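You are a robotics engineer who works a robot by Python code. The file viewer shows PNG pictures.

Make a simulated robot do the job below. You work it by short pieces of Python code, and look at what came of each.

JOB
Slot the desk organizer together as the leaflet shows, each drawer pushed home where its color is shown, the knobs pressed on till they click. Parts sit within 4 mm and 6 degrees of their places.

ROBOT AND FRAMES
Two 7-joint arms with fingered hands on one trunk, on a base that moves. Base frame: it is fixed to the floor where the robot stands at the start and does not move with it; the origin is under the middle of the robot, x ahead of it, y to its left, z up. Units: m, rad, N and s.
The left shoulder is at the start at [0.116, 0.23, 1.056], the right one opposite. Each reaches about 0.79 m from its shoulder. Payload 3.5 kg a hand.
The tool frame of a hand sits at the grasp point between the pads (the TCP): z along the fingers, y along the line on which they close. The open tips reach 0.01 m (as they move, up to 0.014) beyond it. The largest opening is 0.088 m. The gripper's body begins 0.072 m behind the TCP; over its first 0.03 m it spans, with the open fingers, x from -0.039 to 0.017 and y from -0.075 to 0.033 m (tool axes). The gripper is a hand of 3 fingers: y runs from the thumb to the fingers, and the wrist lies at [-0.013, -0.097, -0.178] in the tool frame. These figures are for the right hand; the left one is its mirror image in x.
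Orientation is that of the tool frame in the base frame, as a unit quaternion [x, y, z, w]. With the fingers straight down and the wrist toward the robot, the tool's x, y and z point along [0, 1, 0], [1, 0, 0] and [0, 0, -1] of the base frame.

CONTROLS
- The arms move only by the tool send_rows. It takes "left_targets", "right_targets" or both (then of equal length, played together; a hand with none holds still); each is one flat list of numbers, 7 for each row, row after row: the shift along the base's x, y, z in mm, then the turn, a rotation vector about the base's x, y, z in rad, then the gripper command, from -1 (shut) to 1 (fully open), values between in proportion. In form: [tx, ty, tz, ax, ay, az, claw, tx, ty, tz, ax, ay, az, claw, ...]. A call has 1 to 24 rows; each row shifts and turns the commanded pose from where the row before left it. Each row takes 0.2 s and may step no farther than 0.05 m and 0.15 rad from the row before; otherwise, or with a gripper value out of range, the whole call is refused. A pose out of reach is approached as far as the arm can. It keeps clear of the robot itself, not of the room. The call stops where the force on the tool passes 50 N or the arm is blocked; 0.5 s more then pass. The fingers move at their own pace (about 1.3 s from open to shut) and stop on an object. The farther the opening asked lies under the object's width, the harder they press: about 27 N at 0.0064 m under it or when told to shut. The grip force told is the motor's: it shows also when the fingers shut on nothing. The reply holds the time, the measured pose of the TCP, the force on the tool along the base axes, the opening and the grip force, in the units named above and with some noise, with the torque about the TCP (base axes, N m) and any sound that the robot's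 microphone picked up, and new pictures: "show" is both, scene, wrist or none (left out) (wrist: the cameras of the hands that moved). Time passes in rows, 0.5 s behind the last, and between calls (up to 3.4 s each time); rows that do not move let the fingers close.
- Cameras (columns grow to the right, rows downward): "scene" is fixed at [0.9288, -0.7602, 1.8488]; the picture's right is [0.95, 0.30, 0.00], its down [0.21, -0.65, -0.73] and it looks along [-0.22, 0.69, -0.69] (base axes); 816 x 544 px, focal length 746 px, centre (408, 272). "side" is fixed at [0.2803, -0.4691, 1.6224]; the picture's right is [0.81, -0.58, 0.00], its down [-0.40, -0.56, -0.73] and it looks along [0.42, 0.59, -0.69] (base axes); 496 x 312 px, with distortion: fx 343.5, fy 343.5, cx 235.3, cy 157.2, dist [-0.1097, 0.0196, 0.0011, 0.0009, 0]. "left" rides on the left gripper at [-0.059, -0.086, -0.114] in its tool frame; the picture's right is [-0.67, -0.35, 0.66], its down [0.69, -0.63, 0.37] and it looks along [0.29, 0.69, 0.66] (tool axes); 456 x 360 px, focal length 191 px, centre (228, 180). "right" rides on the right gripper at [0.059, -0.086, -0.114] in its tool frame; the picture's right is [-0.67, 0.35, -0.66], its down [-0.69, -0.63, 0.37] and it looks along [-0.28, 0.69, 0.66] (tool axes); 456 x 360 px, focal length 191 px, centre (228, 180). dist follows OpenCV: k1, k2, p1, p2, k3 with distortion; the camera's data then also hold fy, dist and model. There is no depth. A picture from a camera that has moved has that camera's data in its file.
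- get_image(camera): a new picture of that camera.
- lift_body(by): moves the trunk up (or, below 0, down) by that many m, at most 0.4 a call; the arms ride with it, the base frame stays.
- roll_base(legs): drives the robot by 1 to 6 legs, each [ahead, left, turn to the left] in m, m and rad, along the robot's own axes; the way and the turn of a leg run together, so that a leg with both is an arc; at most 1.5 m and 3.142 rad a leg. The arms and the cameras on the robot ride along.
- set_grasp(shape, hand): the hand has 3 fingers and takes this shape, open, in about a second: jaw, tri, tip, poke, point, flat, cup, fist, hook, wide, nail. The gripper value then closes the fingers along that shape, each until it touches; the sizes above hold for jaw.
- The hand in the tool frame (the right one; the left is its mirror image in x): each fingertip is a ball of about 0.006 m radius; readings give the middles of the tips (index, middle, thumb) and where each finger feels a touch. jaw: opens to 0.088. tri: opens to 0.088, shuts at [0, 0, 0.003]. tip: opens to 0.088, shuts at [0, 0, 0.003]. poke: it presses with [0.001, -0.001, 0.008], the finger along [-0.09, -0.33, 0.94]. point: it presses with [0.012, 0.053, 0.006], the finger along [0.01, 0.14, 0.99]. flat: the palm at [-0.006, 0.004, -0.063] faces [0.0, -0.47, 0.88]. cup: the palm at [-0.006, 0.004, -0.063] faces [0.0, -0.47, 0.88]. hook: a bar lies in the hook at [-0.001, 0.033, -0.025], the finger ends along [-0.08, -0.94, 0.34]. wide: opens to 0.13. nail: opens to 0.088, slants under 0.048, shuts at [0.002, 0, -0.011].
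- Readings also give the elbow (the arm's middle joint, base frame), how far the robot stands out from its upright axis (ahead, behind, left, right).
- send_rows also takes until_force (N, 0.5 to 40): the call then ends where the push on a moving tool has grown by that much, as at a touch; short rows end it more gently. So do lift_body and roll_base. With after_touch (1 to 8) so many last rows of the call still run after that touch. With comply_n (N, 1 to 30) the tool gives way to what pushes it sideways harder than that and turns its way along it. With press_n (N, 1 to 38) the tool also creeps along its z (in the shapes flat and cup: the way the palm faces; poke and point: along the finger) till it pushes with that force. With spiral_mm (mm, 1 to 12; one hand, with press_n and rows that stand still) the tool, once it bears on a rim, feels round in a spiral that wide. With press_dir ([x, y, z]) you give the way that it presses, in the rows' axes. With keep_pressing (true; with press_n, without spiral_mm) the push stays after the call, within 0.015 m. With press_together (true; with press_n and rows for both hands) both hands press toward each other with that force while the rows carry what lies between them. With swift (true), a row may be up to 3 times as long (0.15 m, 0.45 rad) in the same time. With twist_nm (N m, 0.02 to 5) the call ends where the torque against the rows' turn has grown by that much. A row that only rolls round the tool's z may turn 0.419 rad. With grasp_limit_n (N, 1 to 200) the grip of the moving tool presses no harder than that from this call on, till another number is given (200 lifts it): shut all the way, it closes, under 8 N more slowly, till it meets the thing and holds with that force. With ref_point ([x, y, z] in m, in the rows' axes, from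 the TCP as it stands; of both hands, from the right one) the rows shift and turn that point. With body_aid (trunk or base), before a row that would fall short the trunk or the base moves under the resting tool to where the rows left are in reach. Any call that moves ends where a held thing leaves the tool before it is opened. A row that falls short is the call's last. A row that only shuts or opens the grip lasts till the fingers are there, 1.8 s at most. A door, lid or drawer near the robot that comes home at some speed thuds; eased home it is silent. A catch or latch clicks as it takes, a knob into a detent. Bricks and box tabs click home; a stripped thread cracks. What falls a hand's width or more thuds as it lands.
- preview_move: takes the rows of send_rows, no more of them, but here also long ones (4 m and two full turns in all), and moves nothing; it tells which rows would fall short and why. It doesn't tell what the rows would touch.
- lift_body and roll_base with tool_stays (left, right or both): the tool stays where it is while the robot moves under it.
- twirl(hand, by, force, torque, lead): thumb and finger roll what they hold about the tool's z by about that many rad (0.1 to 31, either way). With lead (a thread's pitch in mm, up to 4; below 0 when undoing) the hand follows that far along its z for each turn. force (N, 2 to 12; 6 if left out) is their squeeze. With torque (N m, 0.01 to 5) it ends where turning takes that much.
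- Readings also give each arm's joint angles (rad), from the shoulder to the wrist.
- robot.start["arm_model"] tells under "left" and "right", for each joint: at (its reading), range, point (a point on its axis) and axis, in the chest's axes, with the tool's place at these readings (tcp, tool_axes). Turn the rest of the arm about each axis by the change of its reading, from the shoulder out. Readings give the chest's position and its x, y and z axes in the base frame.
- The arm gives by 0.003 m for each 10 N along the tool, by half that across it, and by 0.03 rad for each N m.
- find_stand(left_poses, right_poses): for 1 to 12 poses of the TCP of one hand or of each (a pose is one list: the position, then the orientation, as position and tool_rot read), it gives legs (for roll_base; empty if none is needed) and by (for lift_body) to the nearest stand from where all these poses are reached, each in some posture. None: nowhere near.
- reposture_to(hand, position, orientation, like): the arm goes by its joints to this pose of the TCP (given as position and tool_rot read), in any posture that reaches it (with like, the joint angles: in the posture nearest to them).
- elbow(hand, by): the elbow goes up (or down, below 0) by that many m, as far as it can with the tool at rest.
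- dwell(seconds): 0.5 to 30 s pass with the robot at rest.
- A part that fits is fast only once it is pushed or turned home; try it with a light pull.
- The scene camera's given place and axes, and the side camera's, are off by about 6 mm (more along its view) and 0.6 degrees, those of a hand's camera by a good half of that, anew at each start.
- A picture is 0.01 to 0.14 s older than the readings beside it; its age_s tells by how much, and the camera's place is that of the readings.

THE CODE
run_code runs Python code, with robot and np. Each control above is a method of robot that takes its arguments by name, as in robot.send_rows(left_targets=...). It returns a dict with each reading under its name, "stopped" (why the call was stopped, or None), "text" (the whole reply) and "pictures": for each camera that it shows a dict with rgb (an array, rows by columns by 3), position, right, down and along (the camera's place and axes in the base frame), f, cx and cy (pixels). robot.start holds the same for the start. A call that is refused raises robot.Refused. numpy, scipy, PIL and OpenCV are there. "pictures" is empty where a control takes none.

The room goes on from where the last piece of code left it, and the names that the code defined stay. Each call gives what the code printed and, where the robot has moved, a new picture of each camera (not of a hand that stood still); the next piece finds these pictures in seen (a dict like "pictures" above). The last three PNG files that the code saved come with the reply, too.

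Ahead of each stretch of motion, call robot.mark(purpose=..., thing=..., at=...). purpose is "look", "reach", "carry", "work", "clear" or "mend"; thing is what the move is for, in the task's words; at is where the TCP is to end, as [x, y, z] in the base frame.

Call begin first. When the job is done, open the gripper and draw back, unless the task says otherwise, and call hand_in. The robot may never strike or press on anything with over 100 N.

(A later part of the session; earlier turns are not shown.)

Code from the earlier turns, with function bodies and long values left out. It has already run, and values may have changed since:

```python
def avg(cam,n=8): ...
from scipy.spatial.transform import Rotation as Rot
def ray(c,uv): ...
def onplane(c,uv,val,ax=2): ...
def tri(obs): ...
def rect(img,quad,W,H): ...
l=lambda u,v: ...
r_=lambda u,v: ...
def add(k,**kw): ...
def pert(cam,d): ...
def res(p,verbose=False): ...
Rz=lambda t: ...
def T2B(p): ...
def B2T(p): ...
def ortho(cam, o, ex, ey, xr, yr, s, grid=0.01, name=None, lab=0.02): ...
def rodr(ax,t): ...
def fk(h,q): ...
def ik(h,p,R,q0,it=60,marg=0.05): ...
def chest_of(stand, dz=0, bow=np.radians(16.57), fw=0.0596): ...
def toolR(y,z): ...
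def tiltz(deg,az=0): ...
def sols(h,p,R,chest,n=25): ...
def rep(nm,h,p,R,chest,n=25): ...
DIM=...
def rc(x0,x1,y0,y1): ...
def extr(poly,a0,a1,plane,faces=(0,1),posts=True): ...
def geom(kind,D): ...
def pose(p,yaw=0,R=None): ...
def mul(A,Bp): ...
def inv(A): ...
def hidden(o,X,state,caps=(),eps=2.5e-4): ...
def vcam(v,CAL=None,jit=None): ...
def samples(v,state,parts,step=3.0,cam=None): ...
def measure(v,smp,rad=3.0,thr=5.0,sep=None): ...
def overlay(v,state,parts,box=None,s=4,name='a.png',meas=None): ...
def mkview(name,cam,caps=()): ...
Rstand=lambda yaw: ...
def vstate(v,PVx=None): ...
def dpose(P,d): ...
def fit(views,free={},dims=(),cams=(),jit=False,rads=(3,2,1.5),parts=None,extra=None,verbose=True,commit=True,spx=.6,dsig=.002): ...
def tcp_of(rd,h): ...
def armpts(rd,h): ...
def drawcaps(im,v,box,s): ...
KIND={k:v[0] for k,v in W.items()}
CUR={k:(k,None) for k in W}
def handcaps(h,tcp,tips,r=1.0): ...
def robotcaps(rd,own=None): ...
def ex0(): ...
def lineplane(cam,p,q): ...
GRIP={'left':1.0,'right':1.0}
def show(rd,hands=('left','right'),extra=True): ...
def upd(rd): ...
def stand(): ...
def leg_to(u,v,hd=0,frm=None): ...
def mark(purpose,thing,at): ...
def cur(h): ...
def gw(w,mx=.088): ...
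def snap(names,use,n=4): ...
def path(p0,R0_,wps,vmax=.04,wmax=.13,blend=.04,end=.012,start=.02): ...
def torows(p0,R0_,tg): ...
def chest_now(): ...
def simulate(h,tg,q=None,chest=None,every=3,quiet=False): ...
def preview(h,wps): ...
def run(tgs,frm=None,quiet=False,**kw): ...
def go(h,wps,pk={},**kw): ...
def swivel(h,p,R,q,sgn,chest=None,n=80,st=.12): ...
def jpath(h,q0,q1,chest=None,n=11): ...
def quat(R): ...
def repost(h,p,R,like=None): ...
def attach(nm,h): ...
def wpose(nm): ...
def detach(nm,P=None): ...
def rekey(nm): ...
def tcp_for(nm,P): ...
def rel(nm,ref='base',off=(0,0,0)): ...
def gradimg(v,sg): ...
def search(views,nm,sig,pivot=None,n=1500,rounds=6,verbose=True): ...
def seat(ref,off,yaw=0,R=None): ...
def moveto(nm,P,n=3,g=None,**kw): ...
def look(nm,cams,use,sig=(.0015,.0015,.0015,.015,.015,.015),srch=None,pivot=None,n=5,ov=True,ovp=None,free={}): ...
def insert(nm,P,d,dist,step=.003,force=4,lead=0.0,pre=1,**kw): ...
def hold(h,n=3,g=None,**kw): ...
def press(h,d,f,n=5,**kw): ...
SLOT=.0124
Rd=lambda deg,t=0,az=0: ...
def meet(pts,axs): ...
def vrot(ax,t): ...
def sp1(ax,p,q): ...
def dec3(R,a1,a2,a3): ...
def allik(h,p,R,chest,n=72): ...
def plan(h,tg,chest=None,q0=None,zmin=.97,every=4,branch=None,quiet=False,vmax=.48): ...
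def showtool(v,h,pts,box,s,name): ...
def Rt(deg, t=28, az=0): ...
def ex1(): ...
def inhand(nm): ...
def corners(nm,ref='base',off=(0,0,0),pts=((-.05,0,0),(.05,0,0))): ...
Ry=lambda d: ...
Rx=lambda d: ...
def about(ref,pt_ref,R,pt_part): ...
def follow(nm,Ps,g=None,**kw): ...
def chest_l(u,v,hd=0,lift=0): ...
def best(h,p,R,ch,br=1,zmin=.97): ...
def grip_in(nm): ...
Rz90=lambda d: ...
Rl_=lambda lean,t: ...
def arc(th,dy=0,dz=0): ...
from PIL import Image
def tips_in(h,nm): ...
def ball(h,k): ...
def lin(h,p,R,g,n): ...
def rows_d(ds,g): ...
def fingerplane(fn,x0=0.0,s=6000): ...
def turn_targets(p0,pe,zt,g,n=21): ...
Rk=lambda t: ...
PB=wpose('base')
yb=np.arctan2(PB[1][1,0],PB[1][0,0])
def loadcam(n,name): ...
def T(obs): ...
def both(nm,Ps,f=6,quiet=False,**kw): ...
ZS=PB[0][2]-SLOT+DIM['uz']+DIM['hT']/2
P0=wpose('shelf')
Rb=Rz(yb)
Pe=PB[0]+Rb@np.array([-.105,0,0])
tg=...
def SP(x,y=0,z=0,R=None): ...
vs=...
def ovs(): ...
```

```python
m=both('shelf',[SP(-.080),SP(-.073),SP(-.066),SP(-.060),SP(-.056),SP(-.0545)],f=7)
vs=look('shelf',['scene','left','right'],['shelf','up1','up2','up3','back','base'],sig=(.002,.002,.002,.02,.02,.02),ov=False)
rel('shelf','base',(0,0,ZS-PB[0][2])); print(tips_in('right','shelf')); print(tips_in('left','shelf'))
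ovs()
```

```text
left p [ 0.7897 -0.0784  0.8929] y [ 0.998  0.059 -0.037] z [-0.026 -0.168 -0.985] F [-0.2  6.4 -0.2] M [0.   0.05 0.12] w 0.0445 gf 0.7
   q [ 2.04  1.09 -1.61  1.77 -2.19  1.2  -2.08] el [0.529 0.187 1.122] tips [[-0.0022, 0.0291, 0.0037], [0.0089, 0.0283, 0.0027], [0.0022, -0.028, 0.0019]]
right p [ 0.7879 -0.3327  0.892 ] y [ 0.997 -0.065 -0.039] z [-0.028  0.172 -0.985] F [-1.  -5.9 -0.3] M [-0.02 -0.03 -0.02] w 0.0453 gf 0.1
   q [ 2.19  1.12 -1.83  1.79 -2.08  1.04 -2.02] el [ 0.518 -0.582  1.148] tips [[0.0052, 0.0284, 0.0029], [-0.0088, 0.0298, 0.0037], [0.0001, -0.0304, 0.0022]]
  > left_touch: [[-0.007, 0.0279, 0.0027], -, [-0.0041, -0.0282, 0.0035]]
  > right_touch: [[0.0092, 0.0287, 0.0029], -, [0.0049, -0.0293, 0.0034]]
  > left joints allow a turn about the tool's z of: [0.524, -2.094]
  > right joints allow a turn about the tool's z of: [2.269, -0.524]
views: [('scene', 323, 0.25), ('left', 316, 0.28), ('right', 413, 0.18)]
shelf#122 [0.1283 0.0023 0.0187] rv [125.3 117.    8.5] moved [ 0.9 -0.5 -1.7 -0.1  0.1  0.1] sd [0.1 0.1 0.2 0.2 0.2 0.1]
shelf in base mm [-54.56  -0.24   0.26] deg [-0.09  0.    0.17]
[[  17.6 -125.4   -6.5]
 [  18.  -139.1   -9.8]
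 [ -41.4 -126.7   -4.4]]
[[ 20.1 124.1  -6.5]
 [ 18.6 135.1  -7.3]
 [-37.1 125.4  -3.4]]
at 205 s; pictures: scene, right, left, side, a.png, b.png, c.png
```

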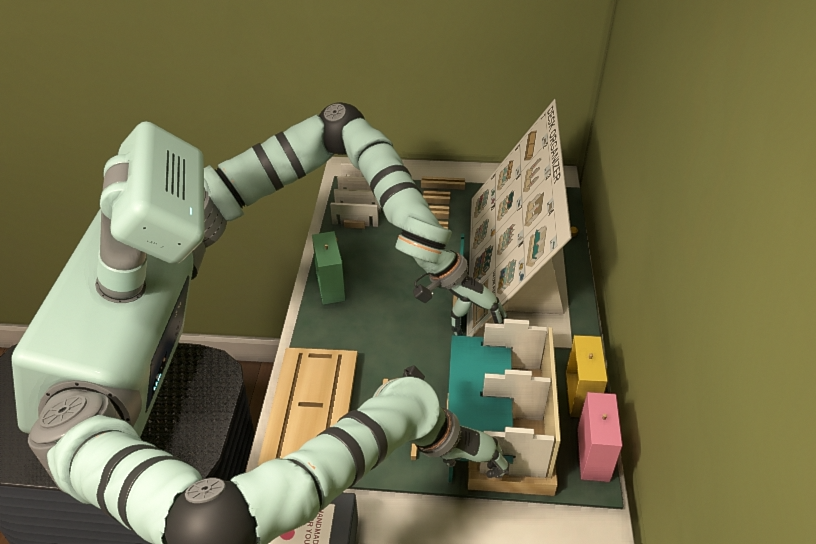

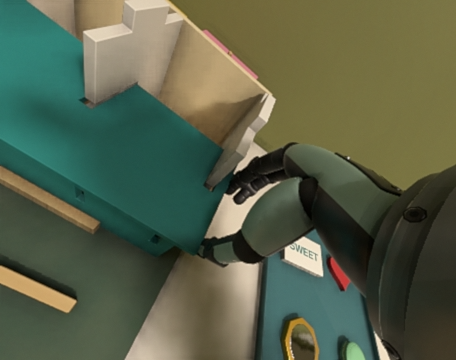

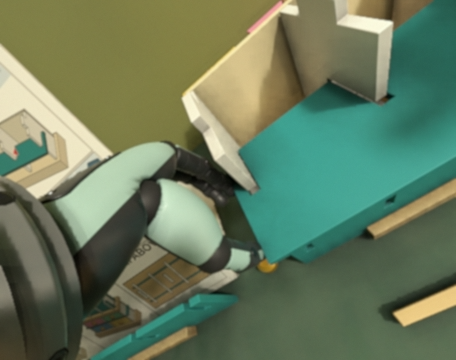

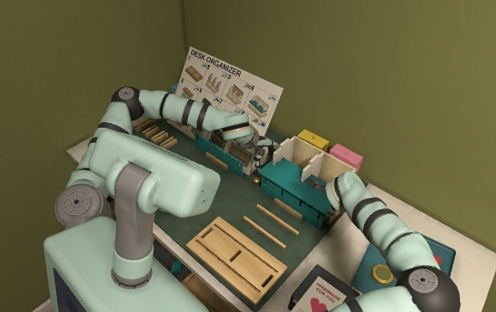

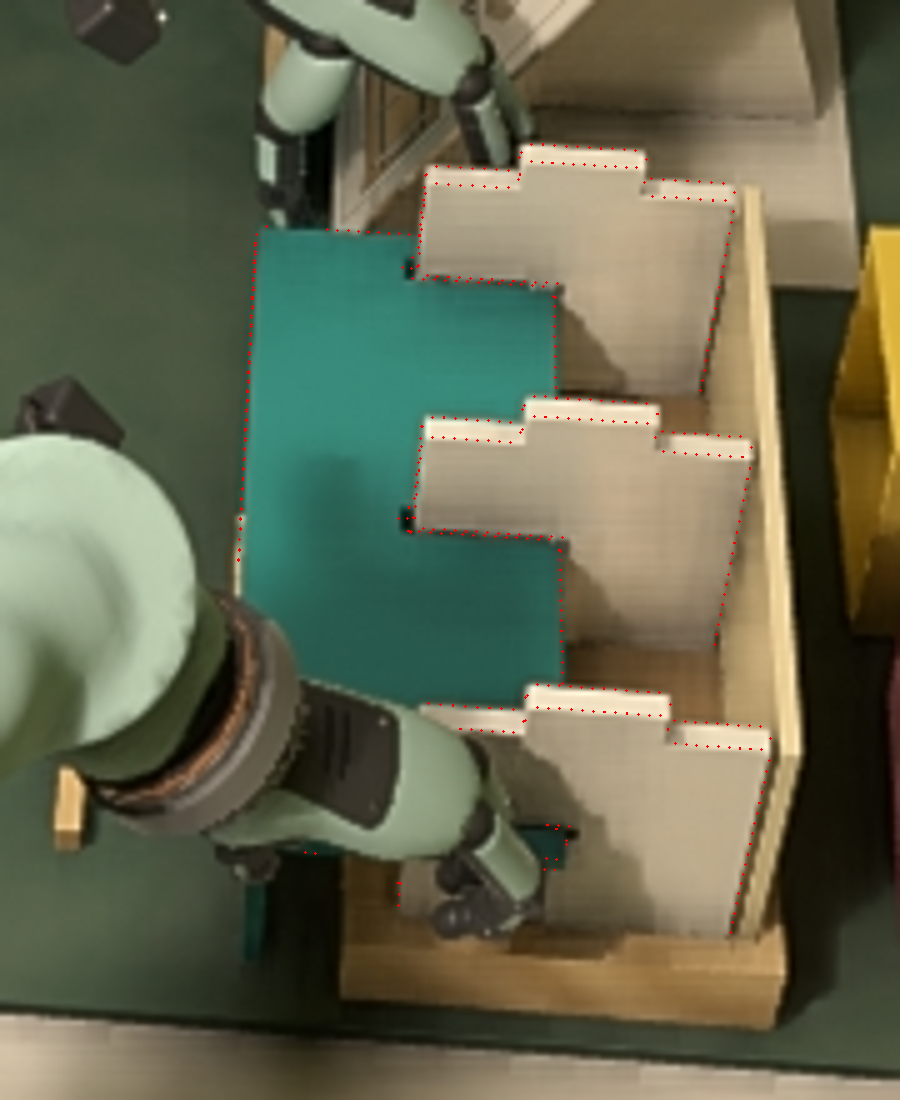

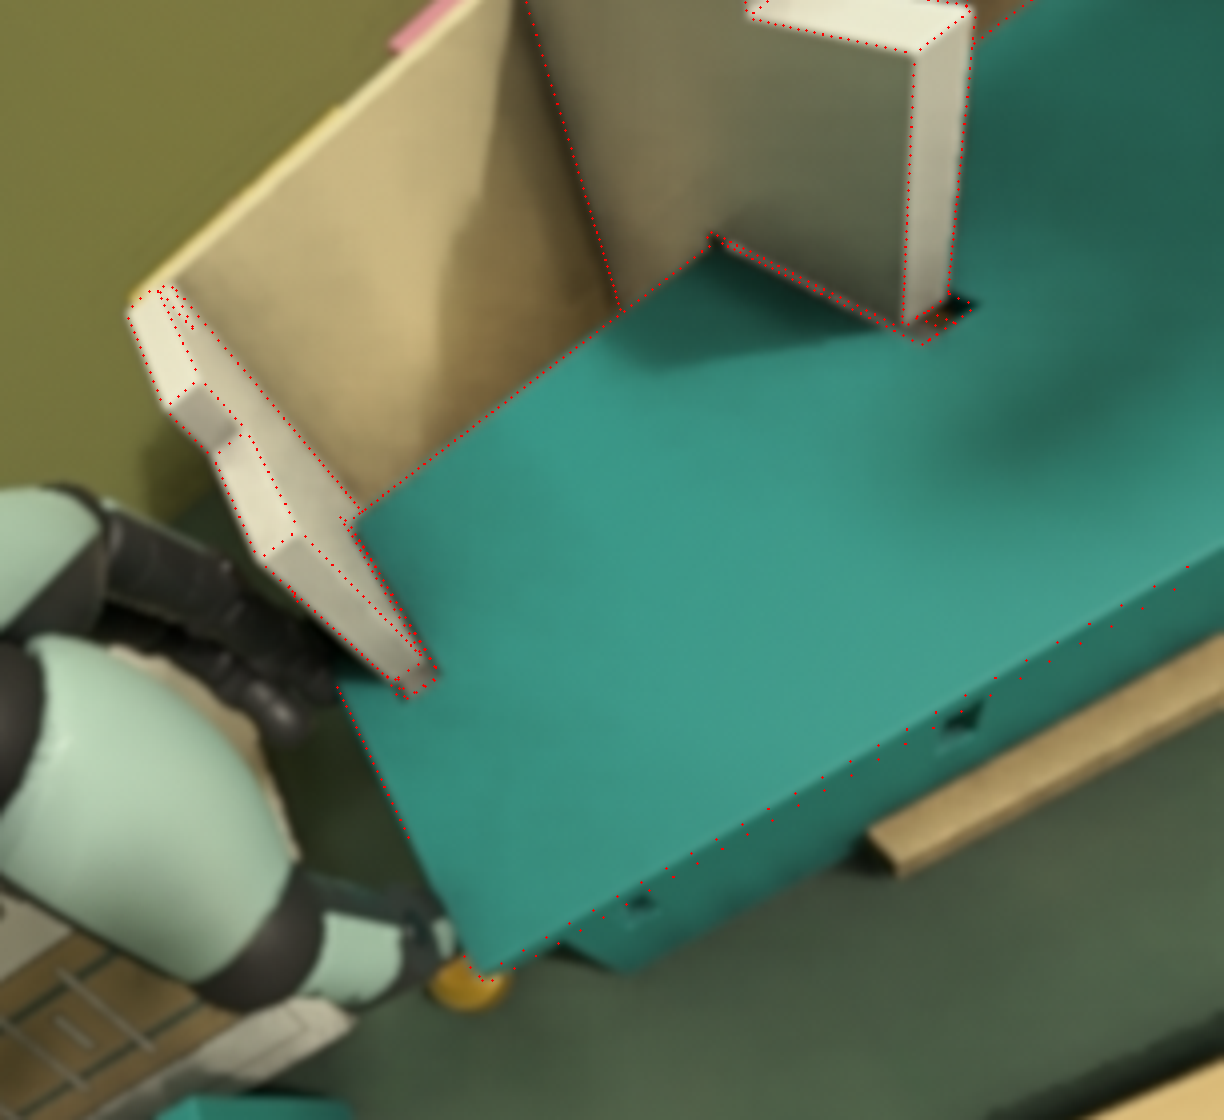

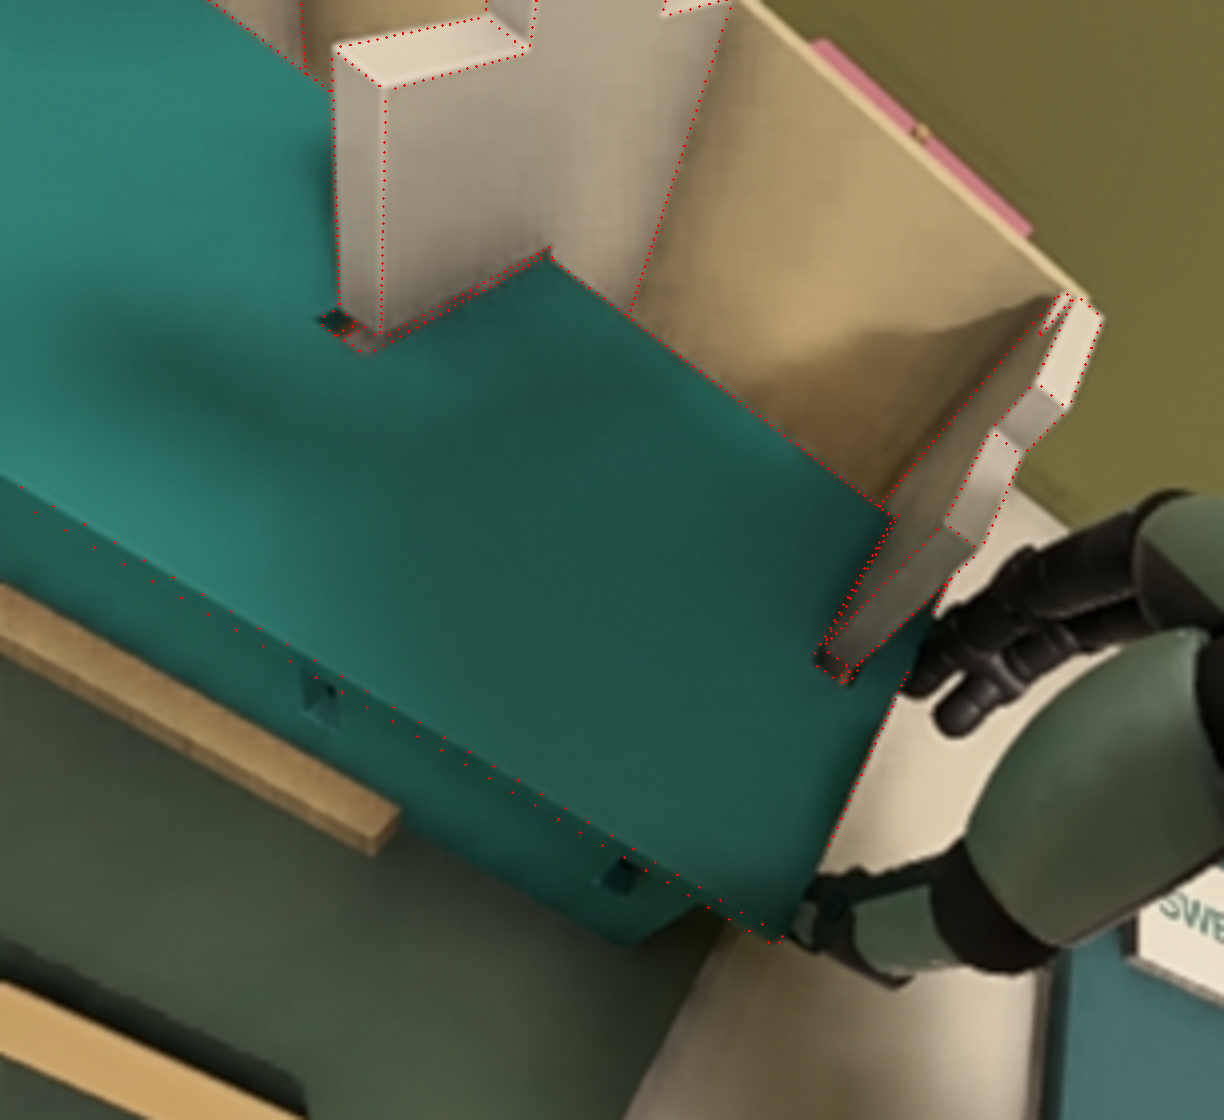

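```python
m=both('shelf',[SP(x) for x in (-.0525,-.0505,-.0488,-.047,-.045,-.043)],f=7)
vs=look('shelf',['scene','left','right'],['shelf','up1','up2','up3','back','base'],sig=(.002,.002,.002,.02,.02,.02),ov=False)
rel('shelf','base',(0,0,ZS-PB[0][2])); print(tips_in('right','shelf')); print(tips_in('left','shelf'))
ovs()
```

```text
left p [ 0.8019 -0.0786  0.8923] y [ 0.998  0.06  -0.035] z [-0.025 -0.169 -0.985] F [ 0.5  6.9 -0.6] M [ 0.03 -0.01  0.11] w 0.0445 gf 0.4
   q [ 2.03  1.07 -1.61  1.71 -2.17  1.19 -2.12] el [0.53  0.185 1.116] tips [[-0.0022, 0.0291, 0.0037], [0.0089, 0.0283, 0.0027], [0.0022, -0.028, 0.0019]]
right p [ 0.8003 -0.3313  0.8928] y [ 0.997 -0.069 -0.038] z [-0.026  0.173 -0.985] F [ 0.3 -7.5 -1.2] M [-0.03 -0.03 -0.04] w 0.0451 gf 0.1
   q [ 2.18  1.1  -1.82  1.73 -2.05  1.03 -2.05] el [ 0.521 -0.578  1.144] tips [[0.0052, 0.0284, 0.0029], [-0.0088, 0.0298, 0.0037], [0.0003, -0.0289, 0.0019]]
  > left_touch: [[-0.0071, 0.0292, 0.0029], -, [-0.0049, -0.0277, 0.0031]]
  > right_touch: [[0.0083, 0.0288, 0.0032], -, [0.0041, -0.0292, 0.0037]]
  > left joints allow a turn about the tool's z of: [0.524, -1.92]
  > right joints allow a turn about the tool's z of: [2.094, -0.524]
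views: [('scene', 316, 0.22), ('left', 372, 0.27), ('right', 425, 0.23)]
shelf#123 [0.1273 0.0028 0.02  ] rv [125.2 116.8   9.4] moved [-1.   0.4  1.4  0.3 -0.5  0. ] sd [0.1 0.2 0.2 0.2 0.2 0.1]
shelf in base mm [-41.31   0.36  -0.31] deg [-0.55  0.29 -0.05]
[[  17.2 -124.6   -6. ]
 [  17.6 -138.3   -9.4]
 [ -40.2 -125.8   -4. ]]
[[ 18.6 123.5  -5.4]
 [ 17.1 134.5  -6.2]
 [-38.6 124.5  -2.6]]
at 207 s; pictures: scene, right, left, side, a.png, b.png, c.png
```

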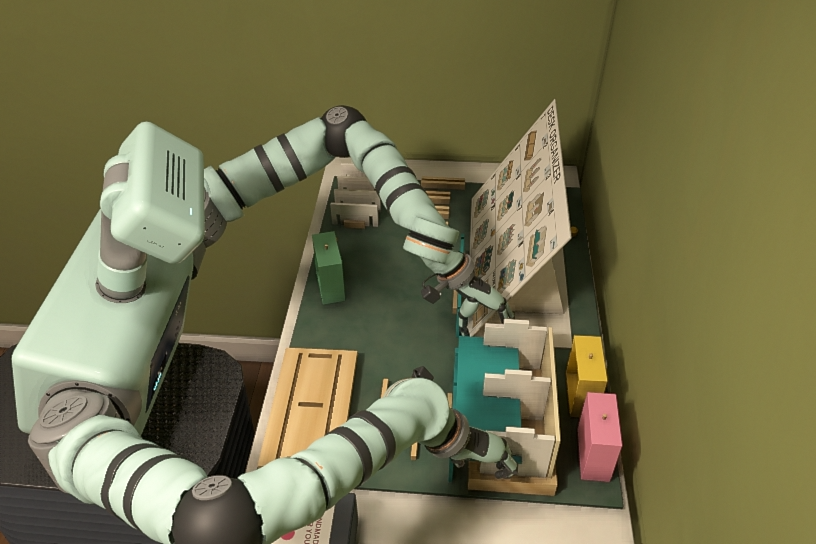

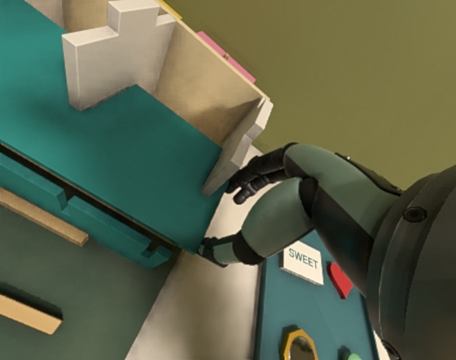

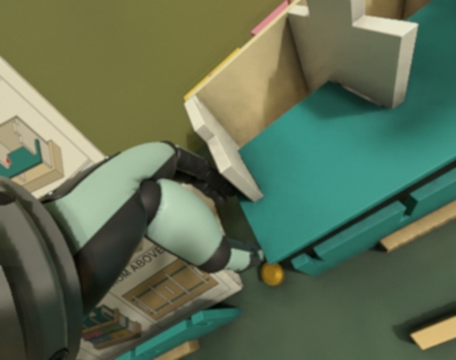

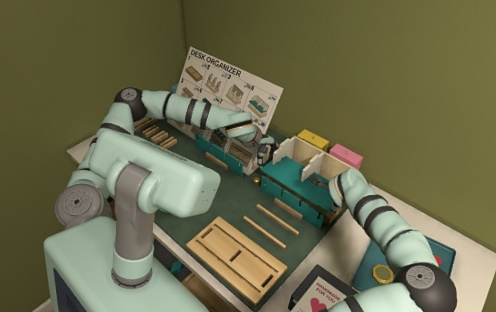

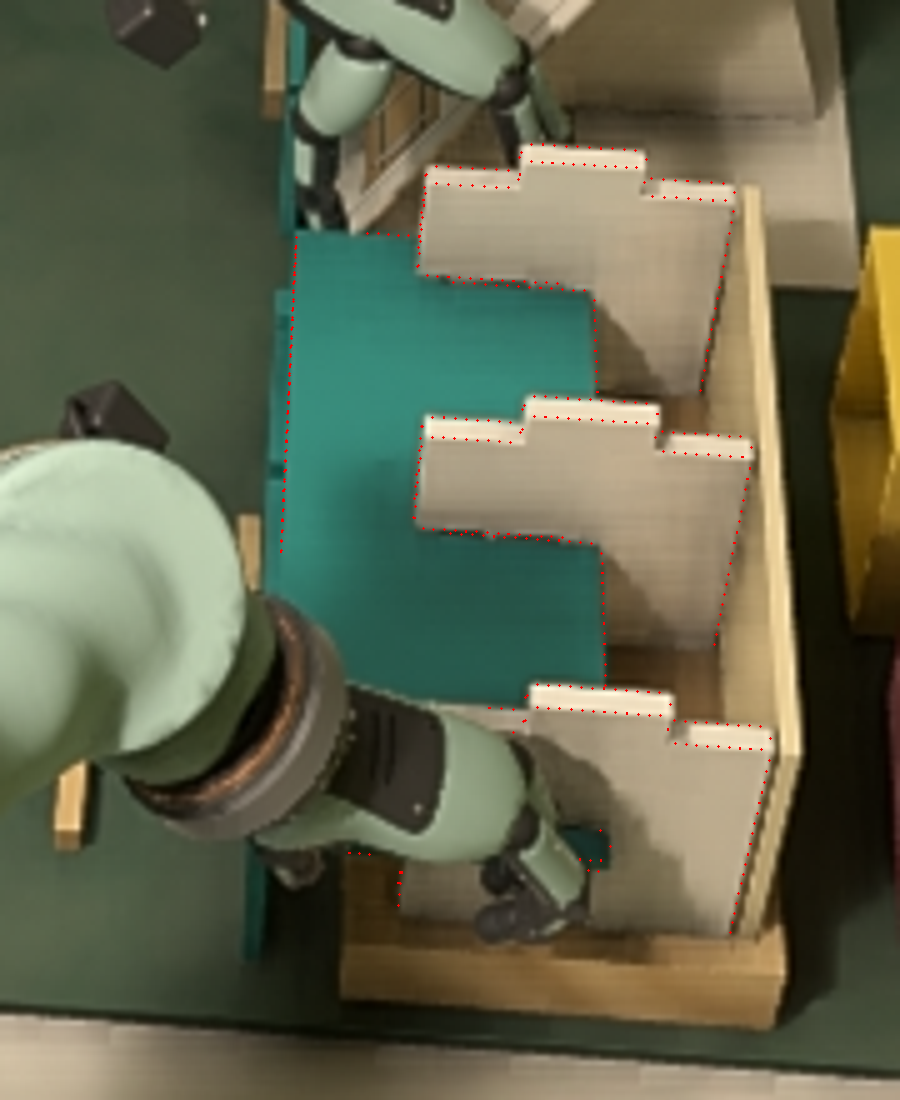

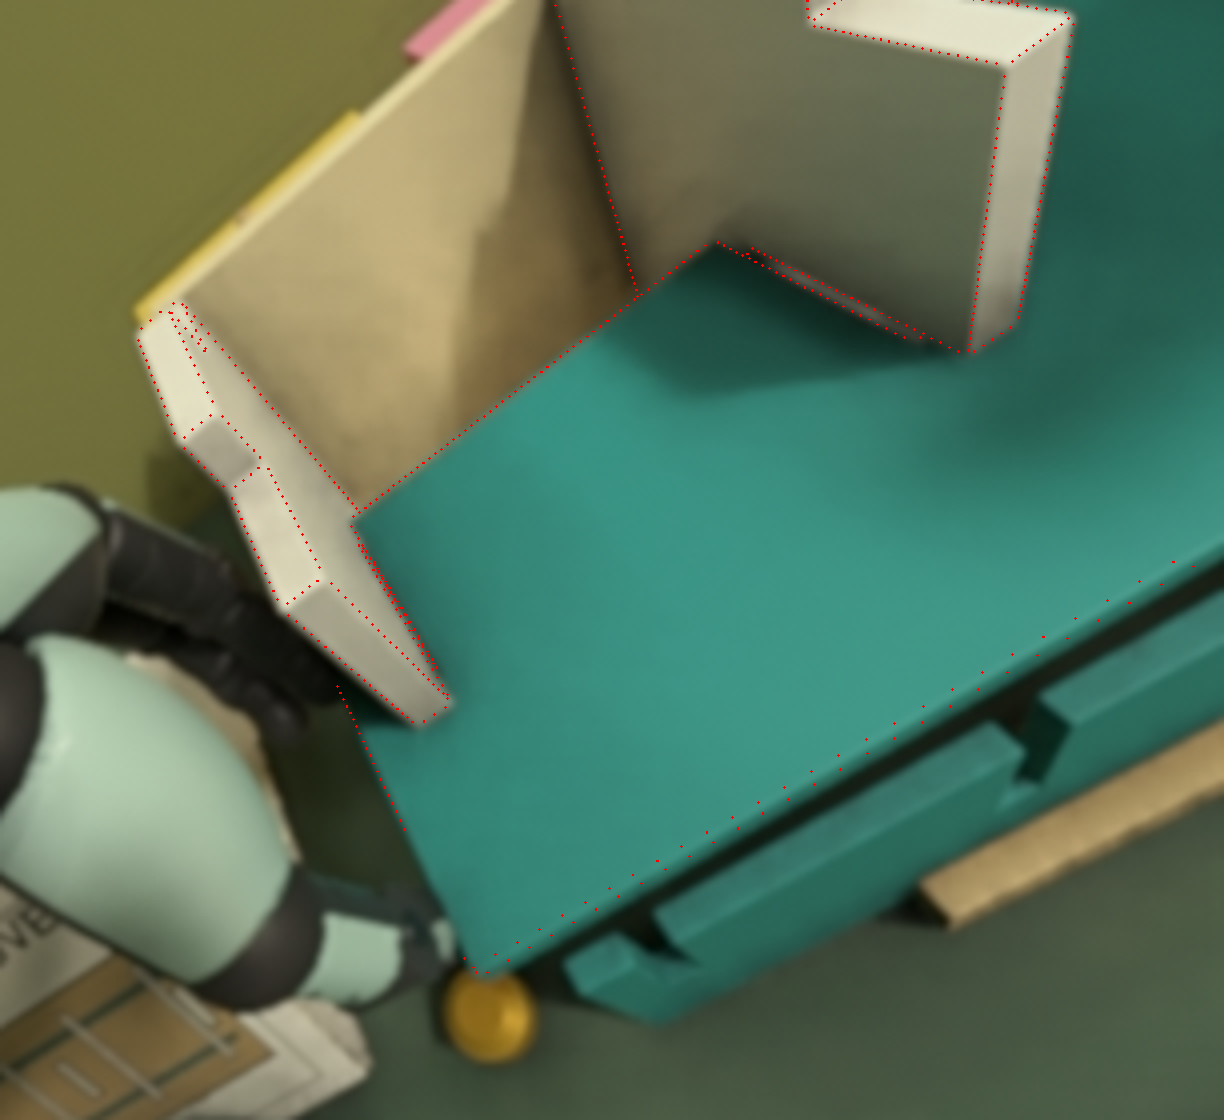

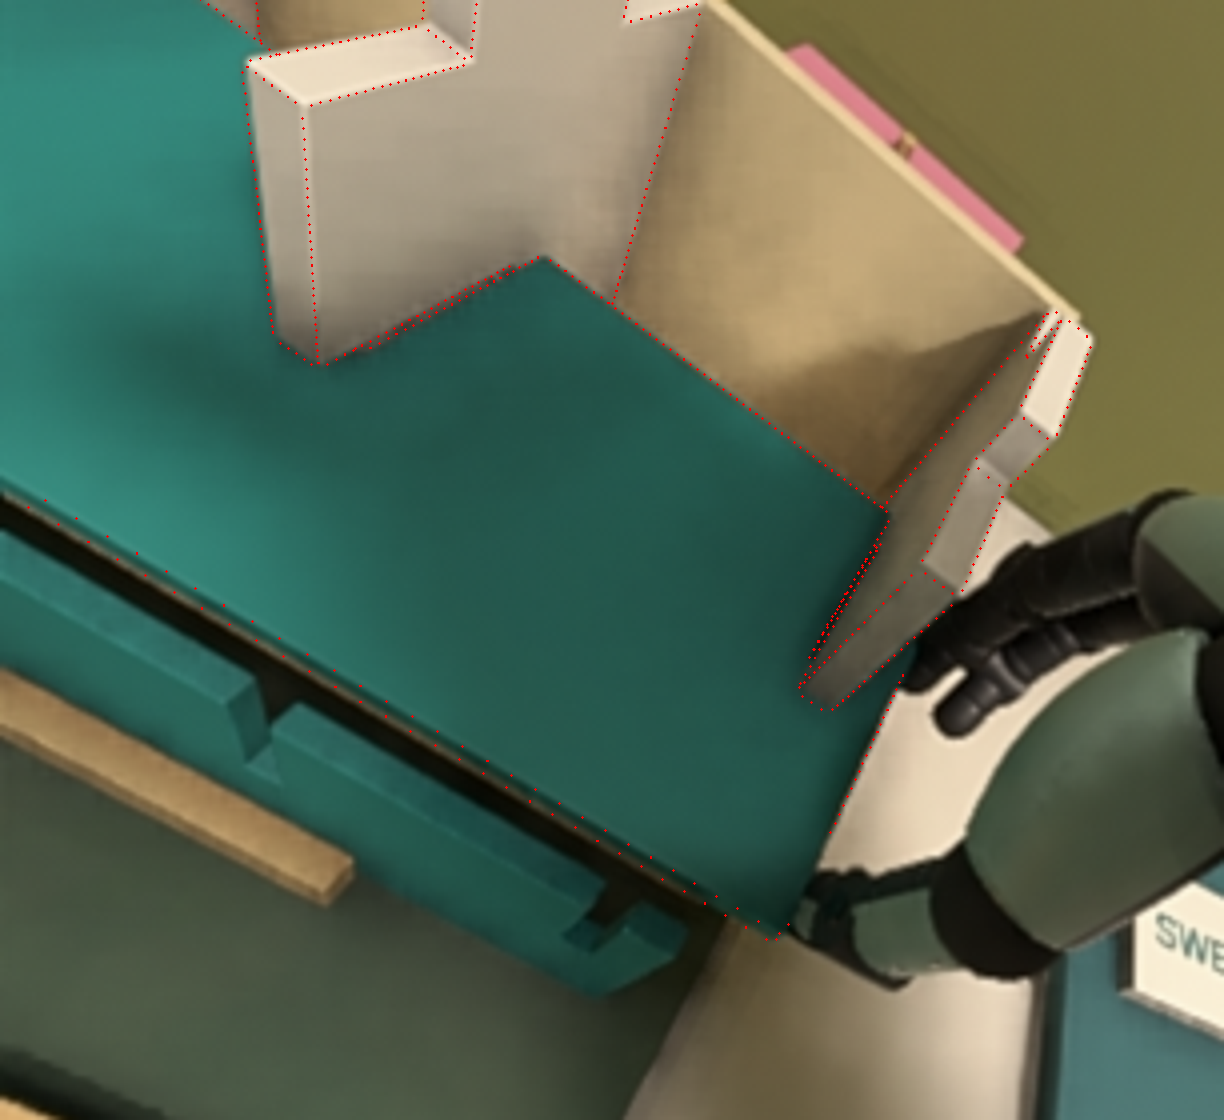

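```python
m=both('shelf',[SP(x,0,-.0004) for x in (-.039,-.034,-.027,-.020,-.013,-.008,-.004,-.002,-.0005,0.0003)],f=7)
vs=look('shelf',['scene','left','right'],['shelf','up1','up2','up3','back','base'],sig=(.002,.002,.002,.02,.02,.02),ov=False)
rel('shelf','base',(0,0,ZS-PB[0][2])); print(tips_in('right','shelf')); print(tips_in('left','shelf'))
ovs()
```

```text
left p [ 0.8435 -0.0789  0.8961] y [ 0.998  0.063 -0.031] z [-0.021 -0.155 -0.988] F [ 0.5  6.4 -1.3] M [0.03 0.03 0.12] w 0.0447 gf 0.7
   q [ 2.02  0.98 -1.61  1.5  -2.11  1.16 -2.24] el [0.546 0.163 1.11 ] tips [[-0.0022, 0.0291, 0.0037], [0.0089, 0.0283, 0.0027], [0.0022, -0.028, 0.0019]]
right p [ 0.8414 -0.3321  0.8926] y [ 0.997 -0.07  -0.035] z [-0.021  0.184 -0.983] F [ 0.2 -8.2  0.2] M [ 0.01  0.04 -0.01] w 0.0462 gf 0.1
   q [ 2.13  1.02 -1.8   1.53 -1.96  1.   -2.18] el [ 0.538 -0.56   1.134] tips [[0.0052, 0.0284, 0.0029], [-0.0088, 0.0298, 0.0037], [0.0003, -0.0285, 0.0029]]
  > left_touch: [[-0.0073, 0.028, 0.0039], -, [-0.0024, -0.0276, 0.004]]
  > right_touch: [[0.0094, 0.029, 0.0031], -, [0.0039, -0.0301, 0.0041]]
  > left joints allow a turn about the tool's z of: [0.524, -1.571]
  > right joints allow a turn about the tool's z of: [1.571, -0.524]
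views: [('scene', 320, 0.23), ('left', 498, 0.27), ('right', 579, 0.17)]
shelf#124 [0.1271 0.0022 0.0213] rv [125.5 116.4   9.2] moved [-0.2 -0.6  1.2 -0.1  0.  -0.3] sd [0.1 0.1 0.2 0.2 0.2 0.1]
shelf in base mm [-0.62 -0.34 -0.29] deg [ 0.11 -0.13  0.14]
[[  17.2 -124.8   -4.8]
 [  17.5 -138.4   -8.1]
 [ -39.9 -125.5   -3.6]]
[[ 20.  123.9  -3.1]
 [ 18.4 135.   -3.8]
 [-37.3 125.   -0.1]]
at 209 s; pictures: scene, right, left, side, a.png, b.png, c.png
```

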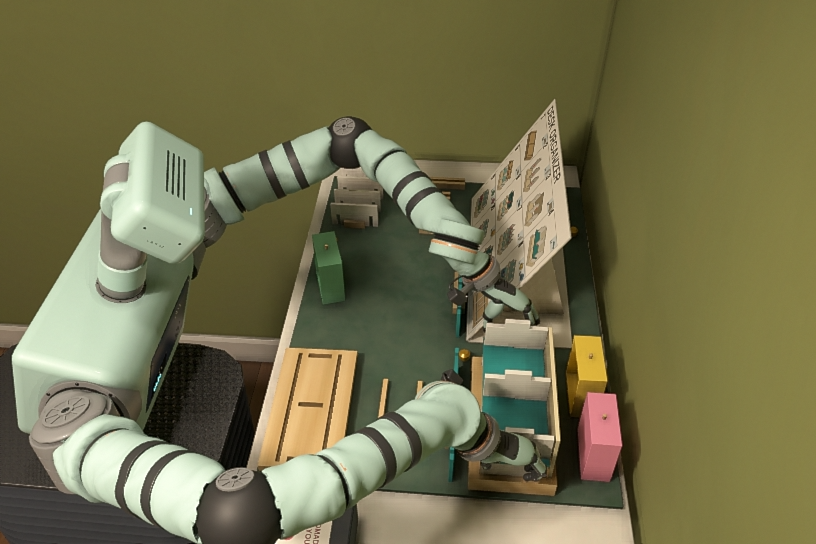

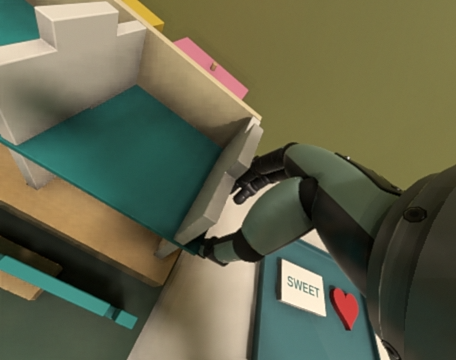

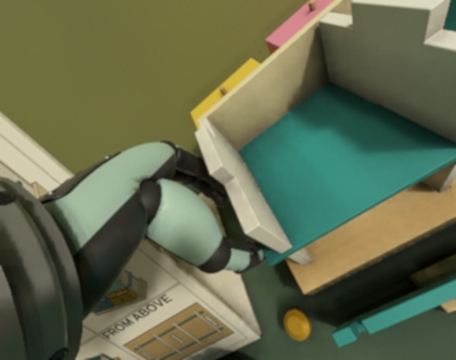

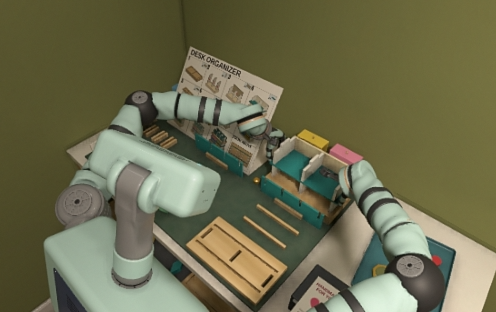

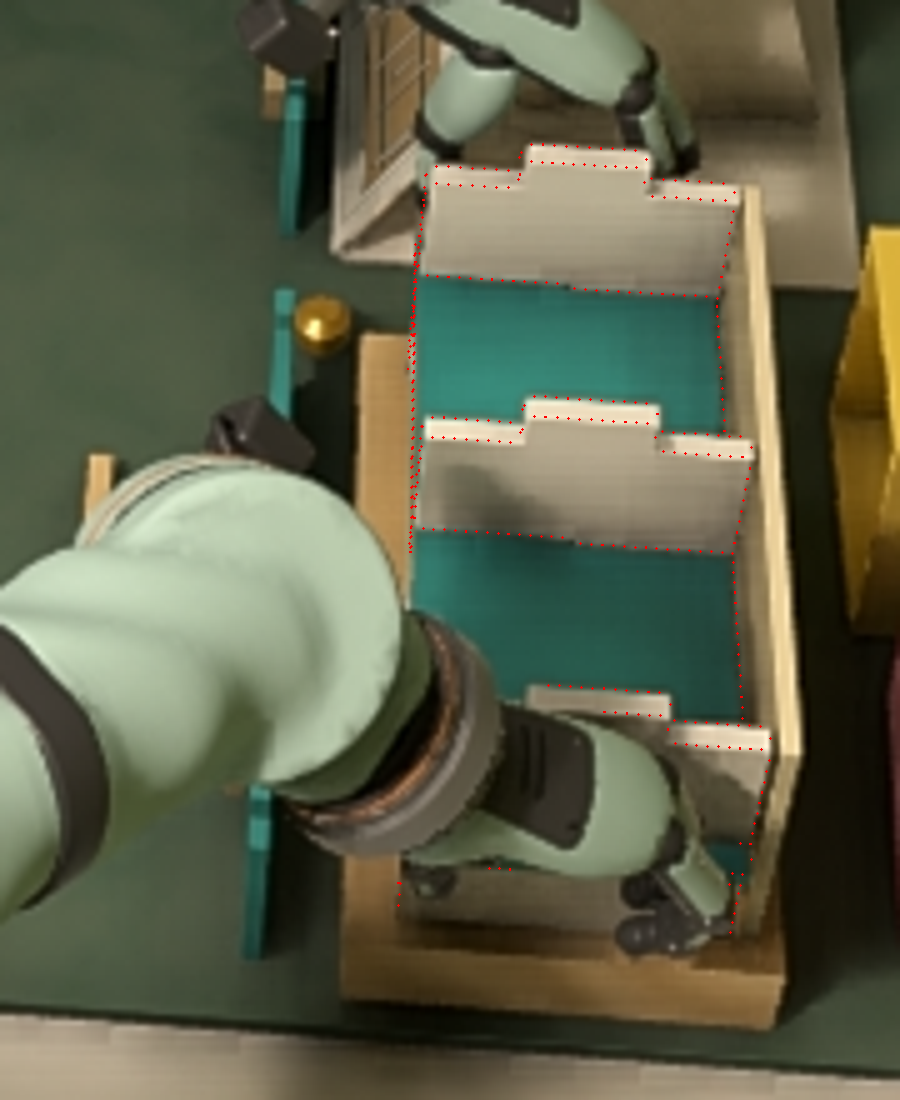

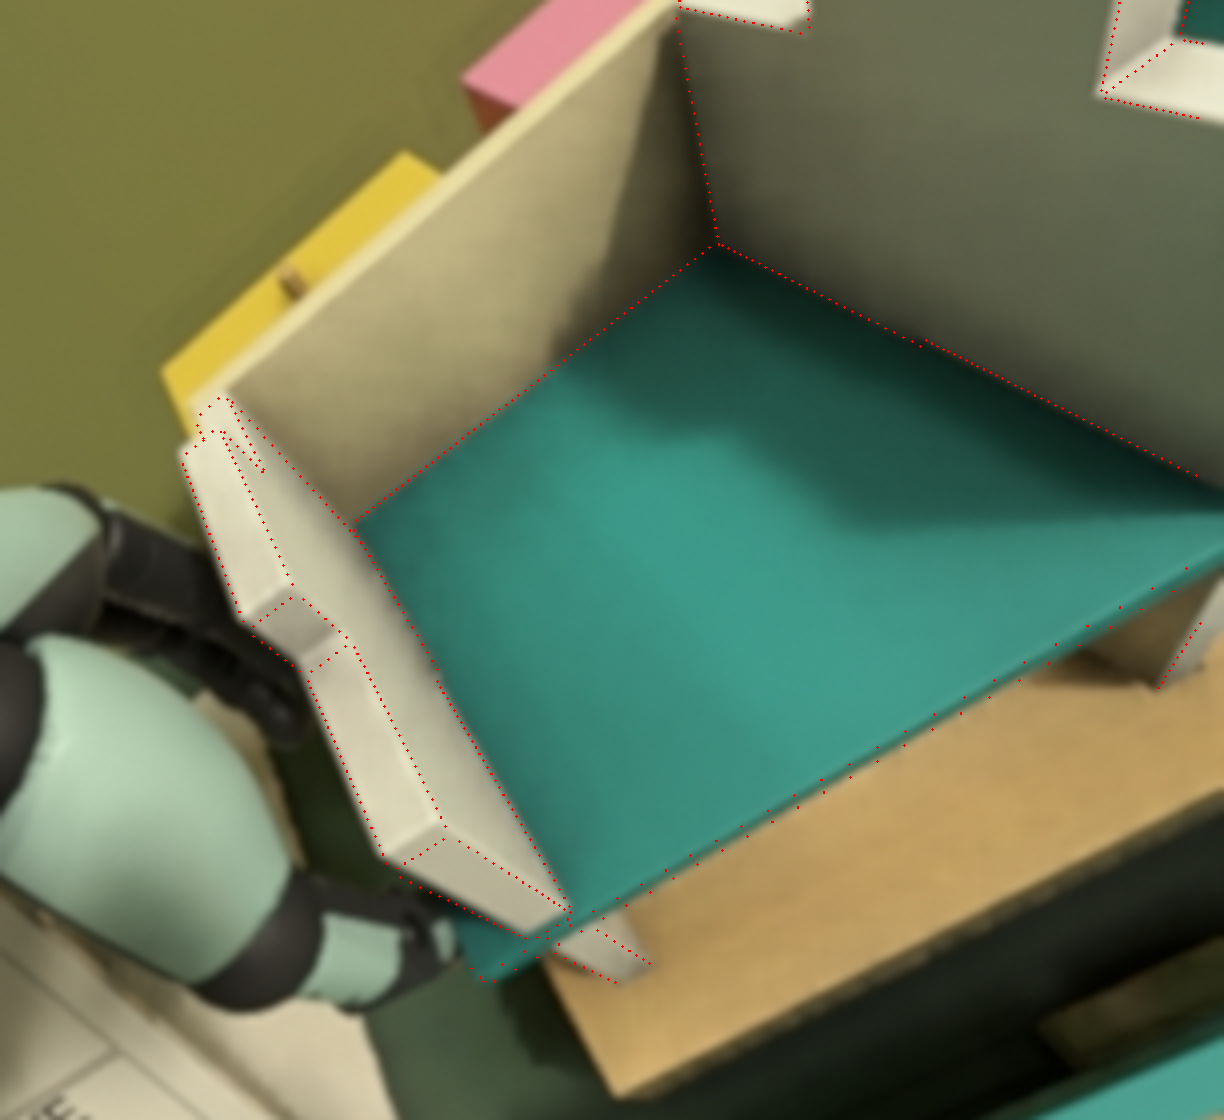

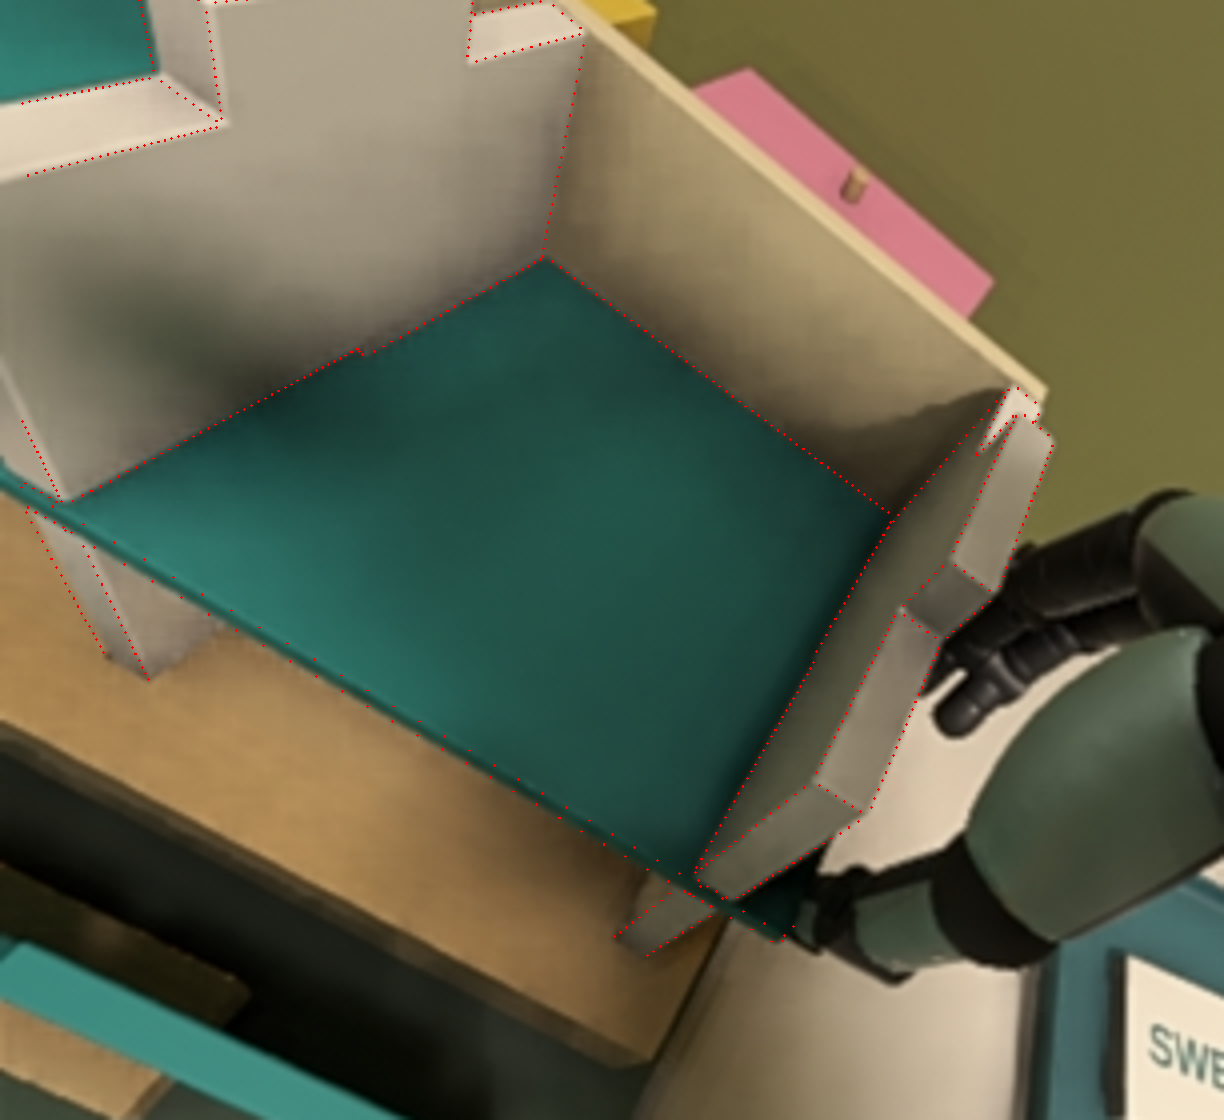

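```python
import glob
import inspect
print({k:round(v*1e3,1) for k,v in DIM.items()})
for k in CUR: print(k,KIND[k],CUR[k],wpose(k)[0].round(4),np.degrees(Rot.from_matrix(wpose(k)[1]).as_rotvec()).round(1))
for n_,f in (('scene','a.png'),('left','b.png'),('right','c.png')):
    c=avg(n_,2); im=Image.fromarray(c['rgb']); im.resize((im.width*2,im.height*2),Image.BICUBIC).save(f)
```

```text
{'bU': np.float64(132.9), 'bV': np.float64(240.6), 'bH': np.float64(30.7), 'sx0': np.float64(-50.1), 'sx1': np.float64(49.7), 'sw': np.float64(8.0), 'pitch': np.float64(105.1), 'bkx': np.float64(55.3), 'bkw': np.float64(5.6), 'bkl': np.float64(218.0), 'tU': np.float64(128.3), 'tV': np.float64(240.5), 'tH': np.float64(13.3), 'mL': np.float64(40.9), 'mW': np.float64(8.8), 'gx': np.float64(35.0), 'gw': np.float64(6.4), 'gl': np.float64(220.3), 'hU': np.float64(100.2), 'hV': np.float64(240.1), 'hT': 5.7, 'hs': np.float64(9.4), 'hd': np.float64(50.4), 'uU': np.float64(100.2), 'uH': np.float64(112.6), 'uT': 7.8, 'tab': np.float64(40.2), 'tabH': np.float64(13.2), 'uz': np.float64(63.2), 'us': np.float64(7.3), 'ud': 50.0, 'kL': np.float64(217.3), 'kH': np.float64(112.2), 'kT': 6.0, 'lL': np.float64(219.3), 'lH': np.float64(62.5), 'lT': np.float64(5.8), 'ln1': np.float64(31.8), 'ln2': np.float64(95.9), 'lnw': np.float64(7.0), 'lnd': np.float64(29.0), 'dL': np.float64(99.9), 'dH': np.float64(54.7), 'dT': np.float64(6.4), 'dn': np.float64(35.2), 'dnw': np.float64(7.1), 'dnd': np.float64(27.0), 'wW': np.float64(94.6), 'wH': np.float64(44.2), 'wD': np.float64(98.2), 'wt': 4.0, 'mU': 568.0, 'mV': 800.0}
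mat mat ('mat', None) [0.737 0.065 0.806] [0. 0. 0.]
base base ('base', None) [ 0.8533 -0.2034  0.8414] [ 0.   0.  -0.1]
top top ('top#116', None) [ 0.5216 -0.2018  0.8348] [0.  0.  0.9]
shelf shelf ('shelf#124', 'right') [ 0.8527 -0.2038  0.8947] [ 0.1 -0.1  0. ]
up1 up ('up1#23', None) [ 0.8528 -0.3085  0.829 ] [ 0.   0.  -0.1]
up2 up ('up2#28', None) [ 0.853  -0.2034  0.829 ] [ 0.   0.  -0.1]
up3 up ('up3#45', None) [ 0.8532 -0.0983  0.829 ] [ 0.   0.  -0.1]
back back ('back#55', None) [ 0.9089 -0.2035  0.829 ] [ 0.   0.  -0.1]
longA long ('longA', None) [0.7602 0.0972 0.8107] [ 0.   0.  -0.1]
longB long ('longB', None) [ 0.7594 -0.2029  0.8107] [ 0.   0.  -0.2]
s1 short ('s1', None) [0.528  0.2938 0.8107] [ 0.   0.  -0.1]
s2 short ('s2', None) [0.5281 0.3416 0.8107] [ 0.   0.  -0.1]
s3 short ('s3', None) [0.5283 0.3898 0.8106] [0.  0.  0.2]
s4 short ('s4', None) [0.528  0.4375 0.8107] [0. 0. 0.]
green drawer ('green', None) [0.5042 0.1027 0.909 ] [ 117.8   18.2 -117.8]
yellow drawer ('yellow', None) [ 0.9756 -0.1273  0.9089] [ 127.1    0.3 -127.1]
pink drawer ('pink', None) [ 0.9854 -0.2449  0.9086] [ 1.2 90.  -1.2]
leaf (0.003, 0.42, 0.303) ('leaf', None) [0.8535 0.185  0.941 ] [ 0. 30.  0.]
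blue drawer ('blue', None) [0.9118 0.4364 0.9088] [ 67.2  70.6 -67.2]
at 209 s; pictures: a.png, b.png, c.png
```

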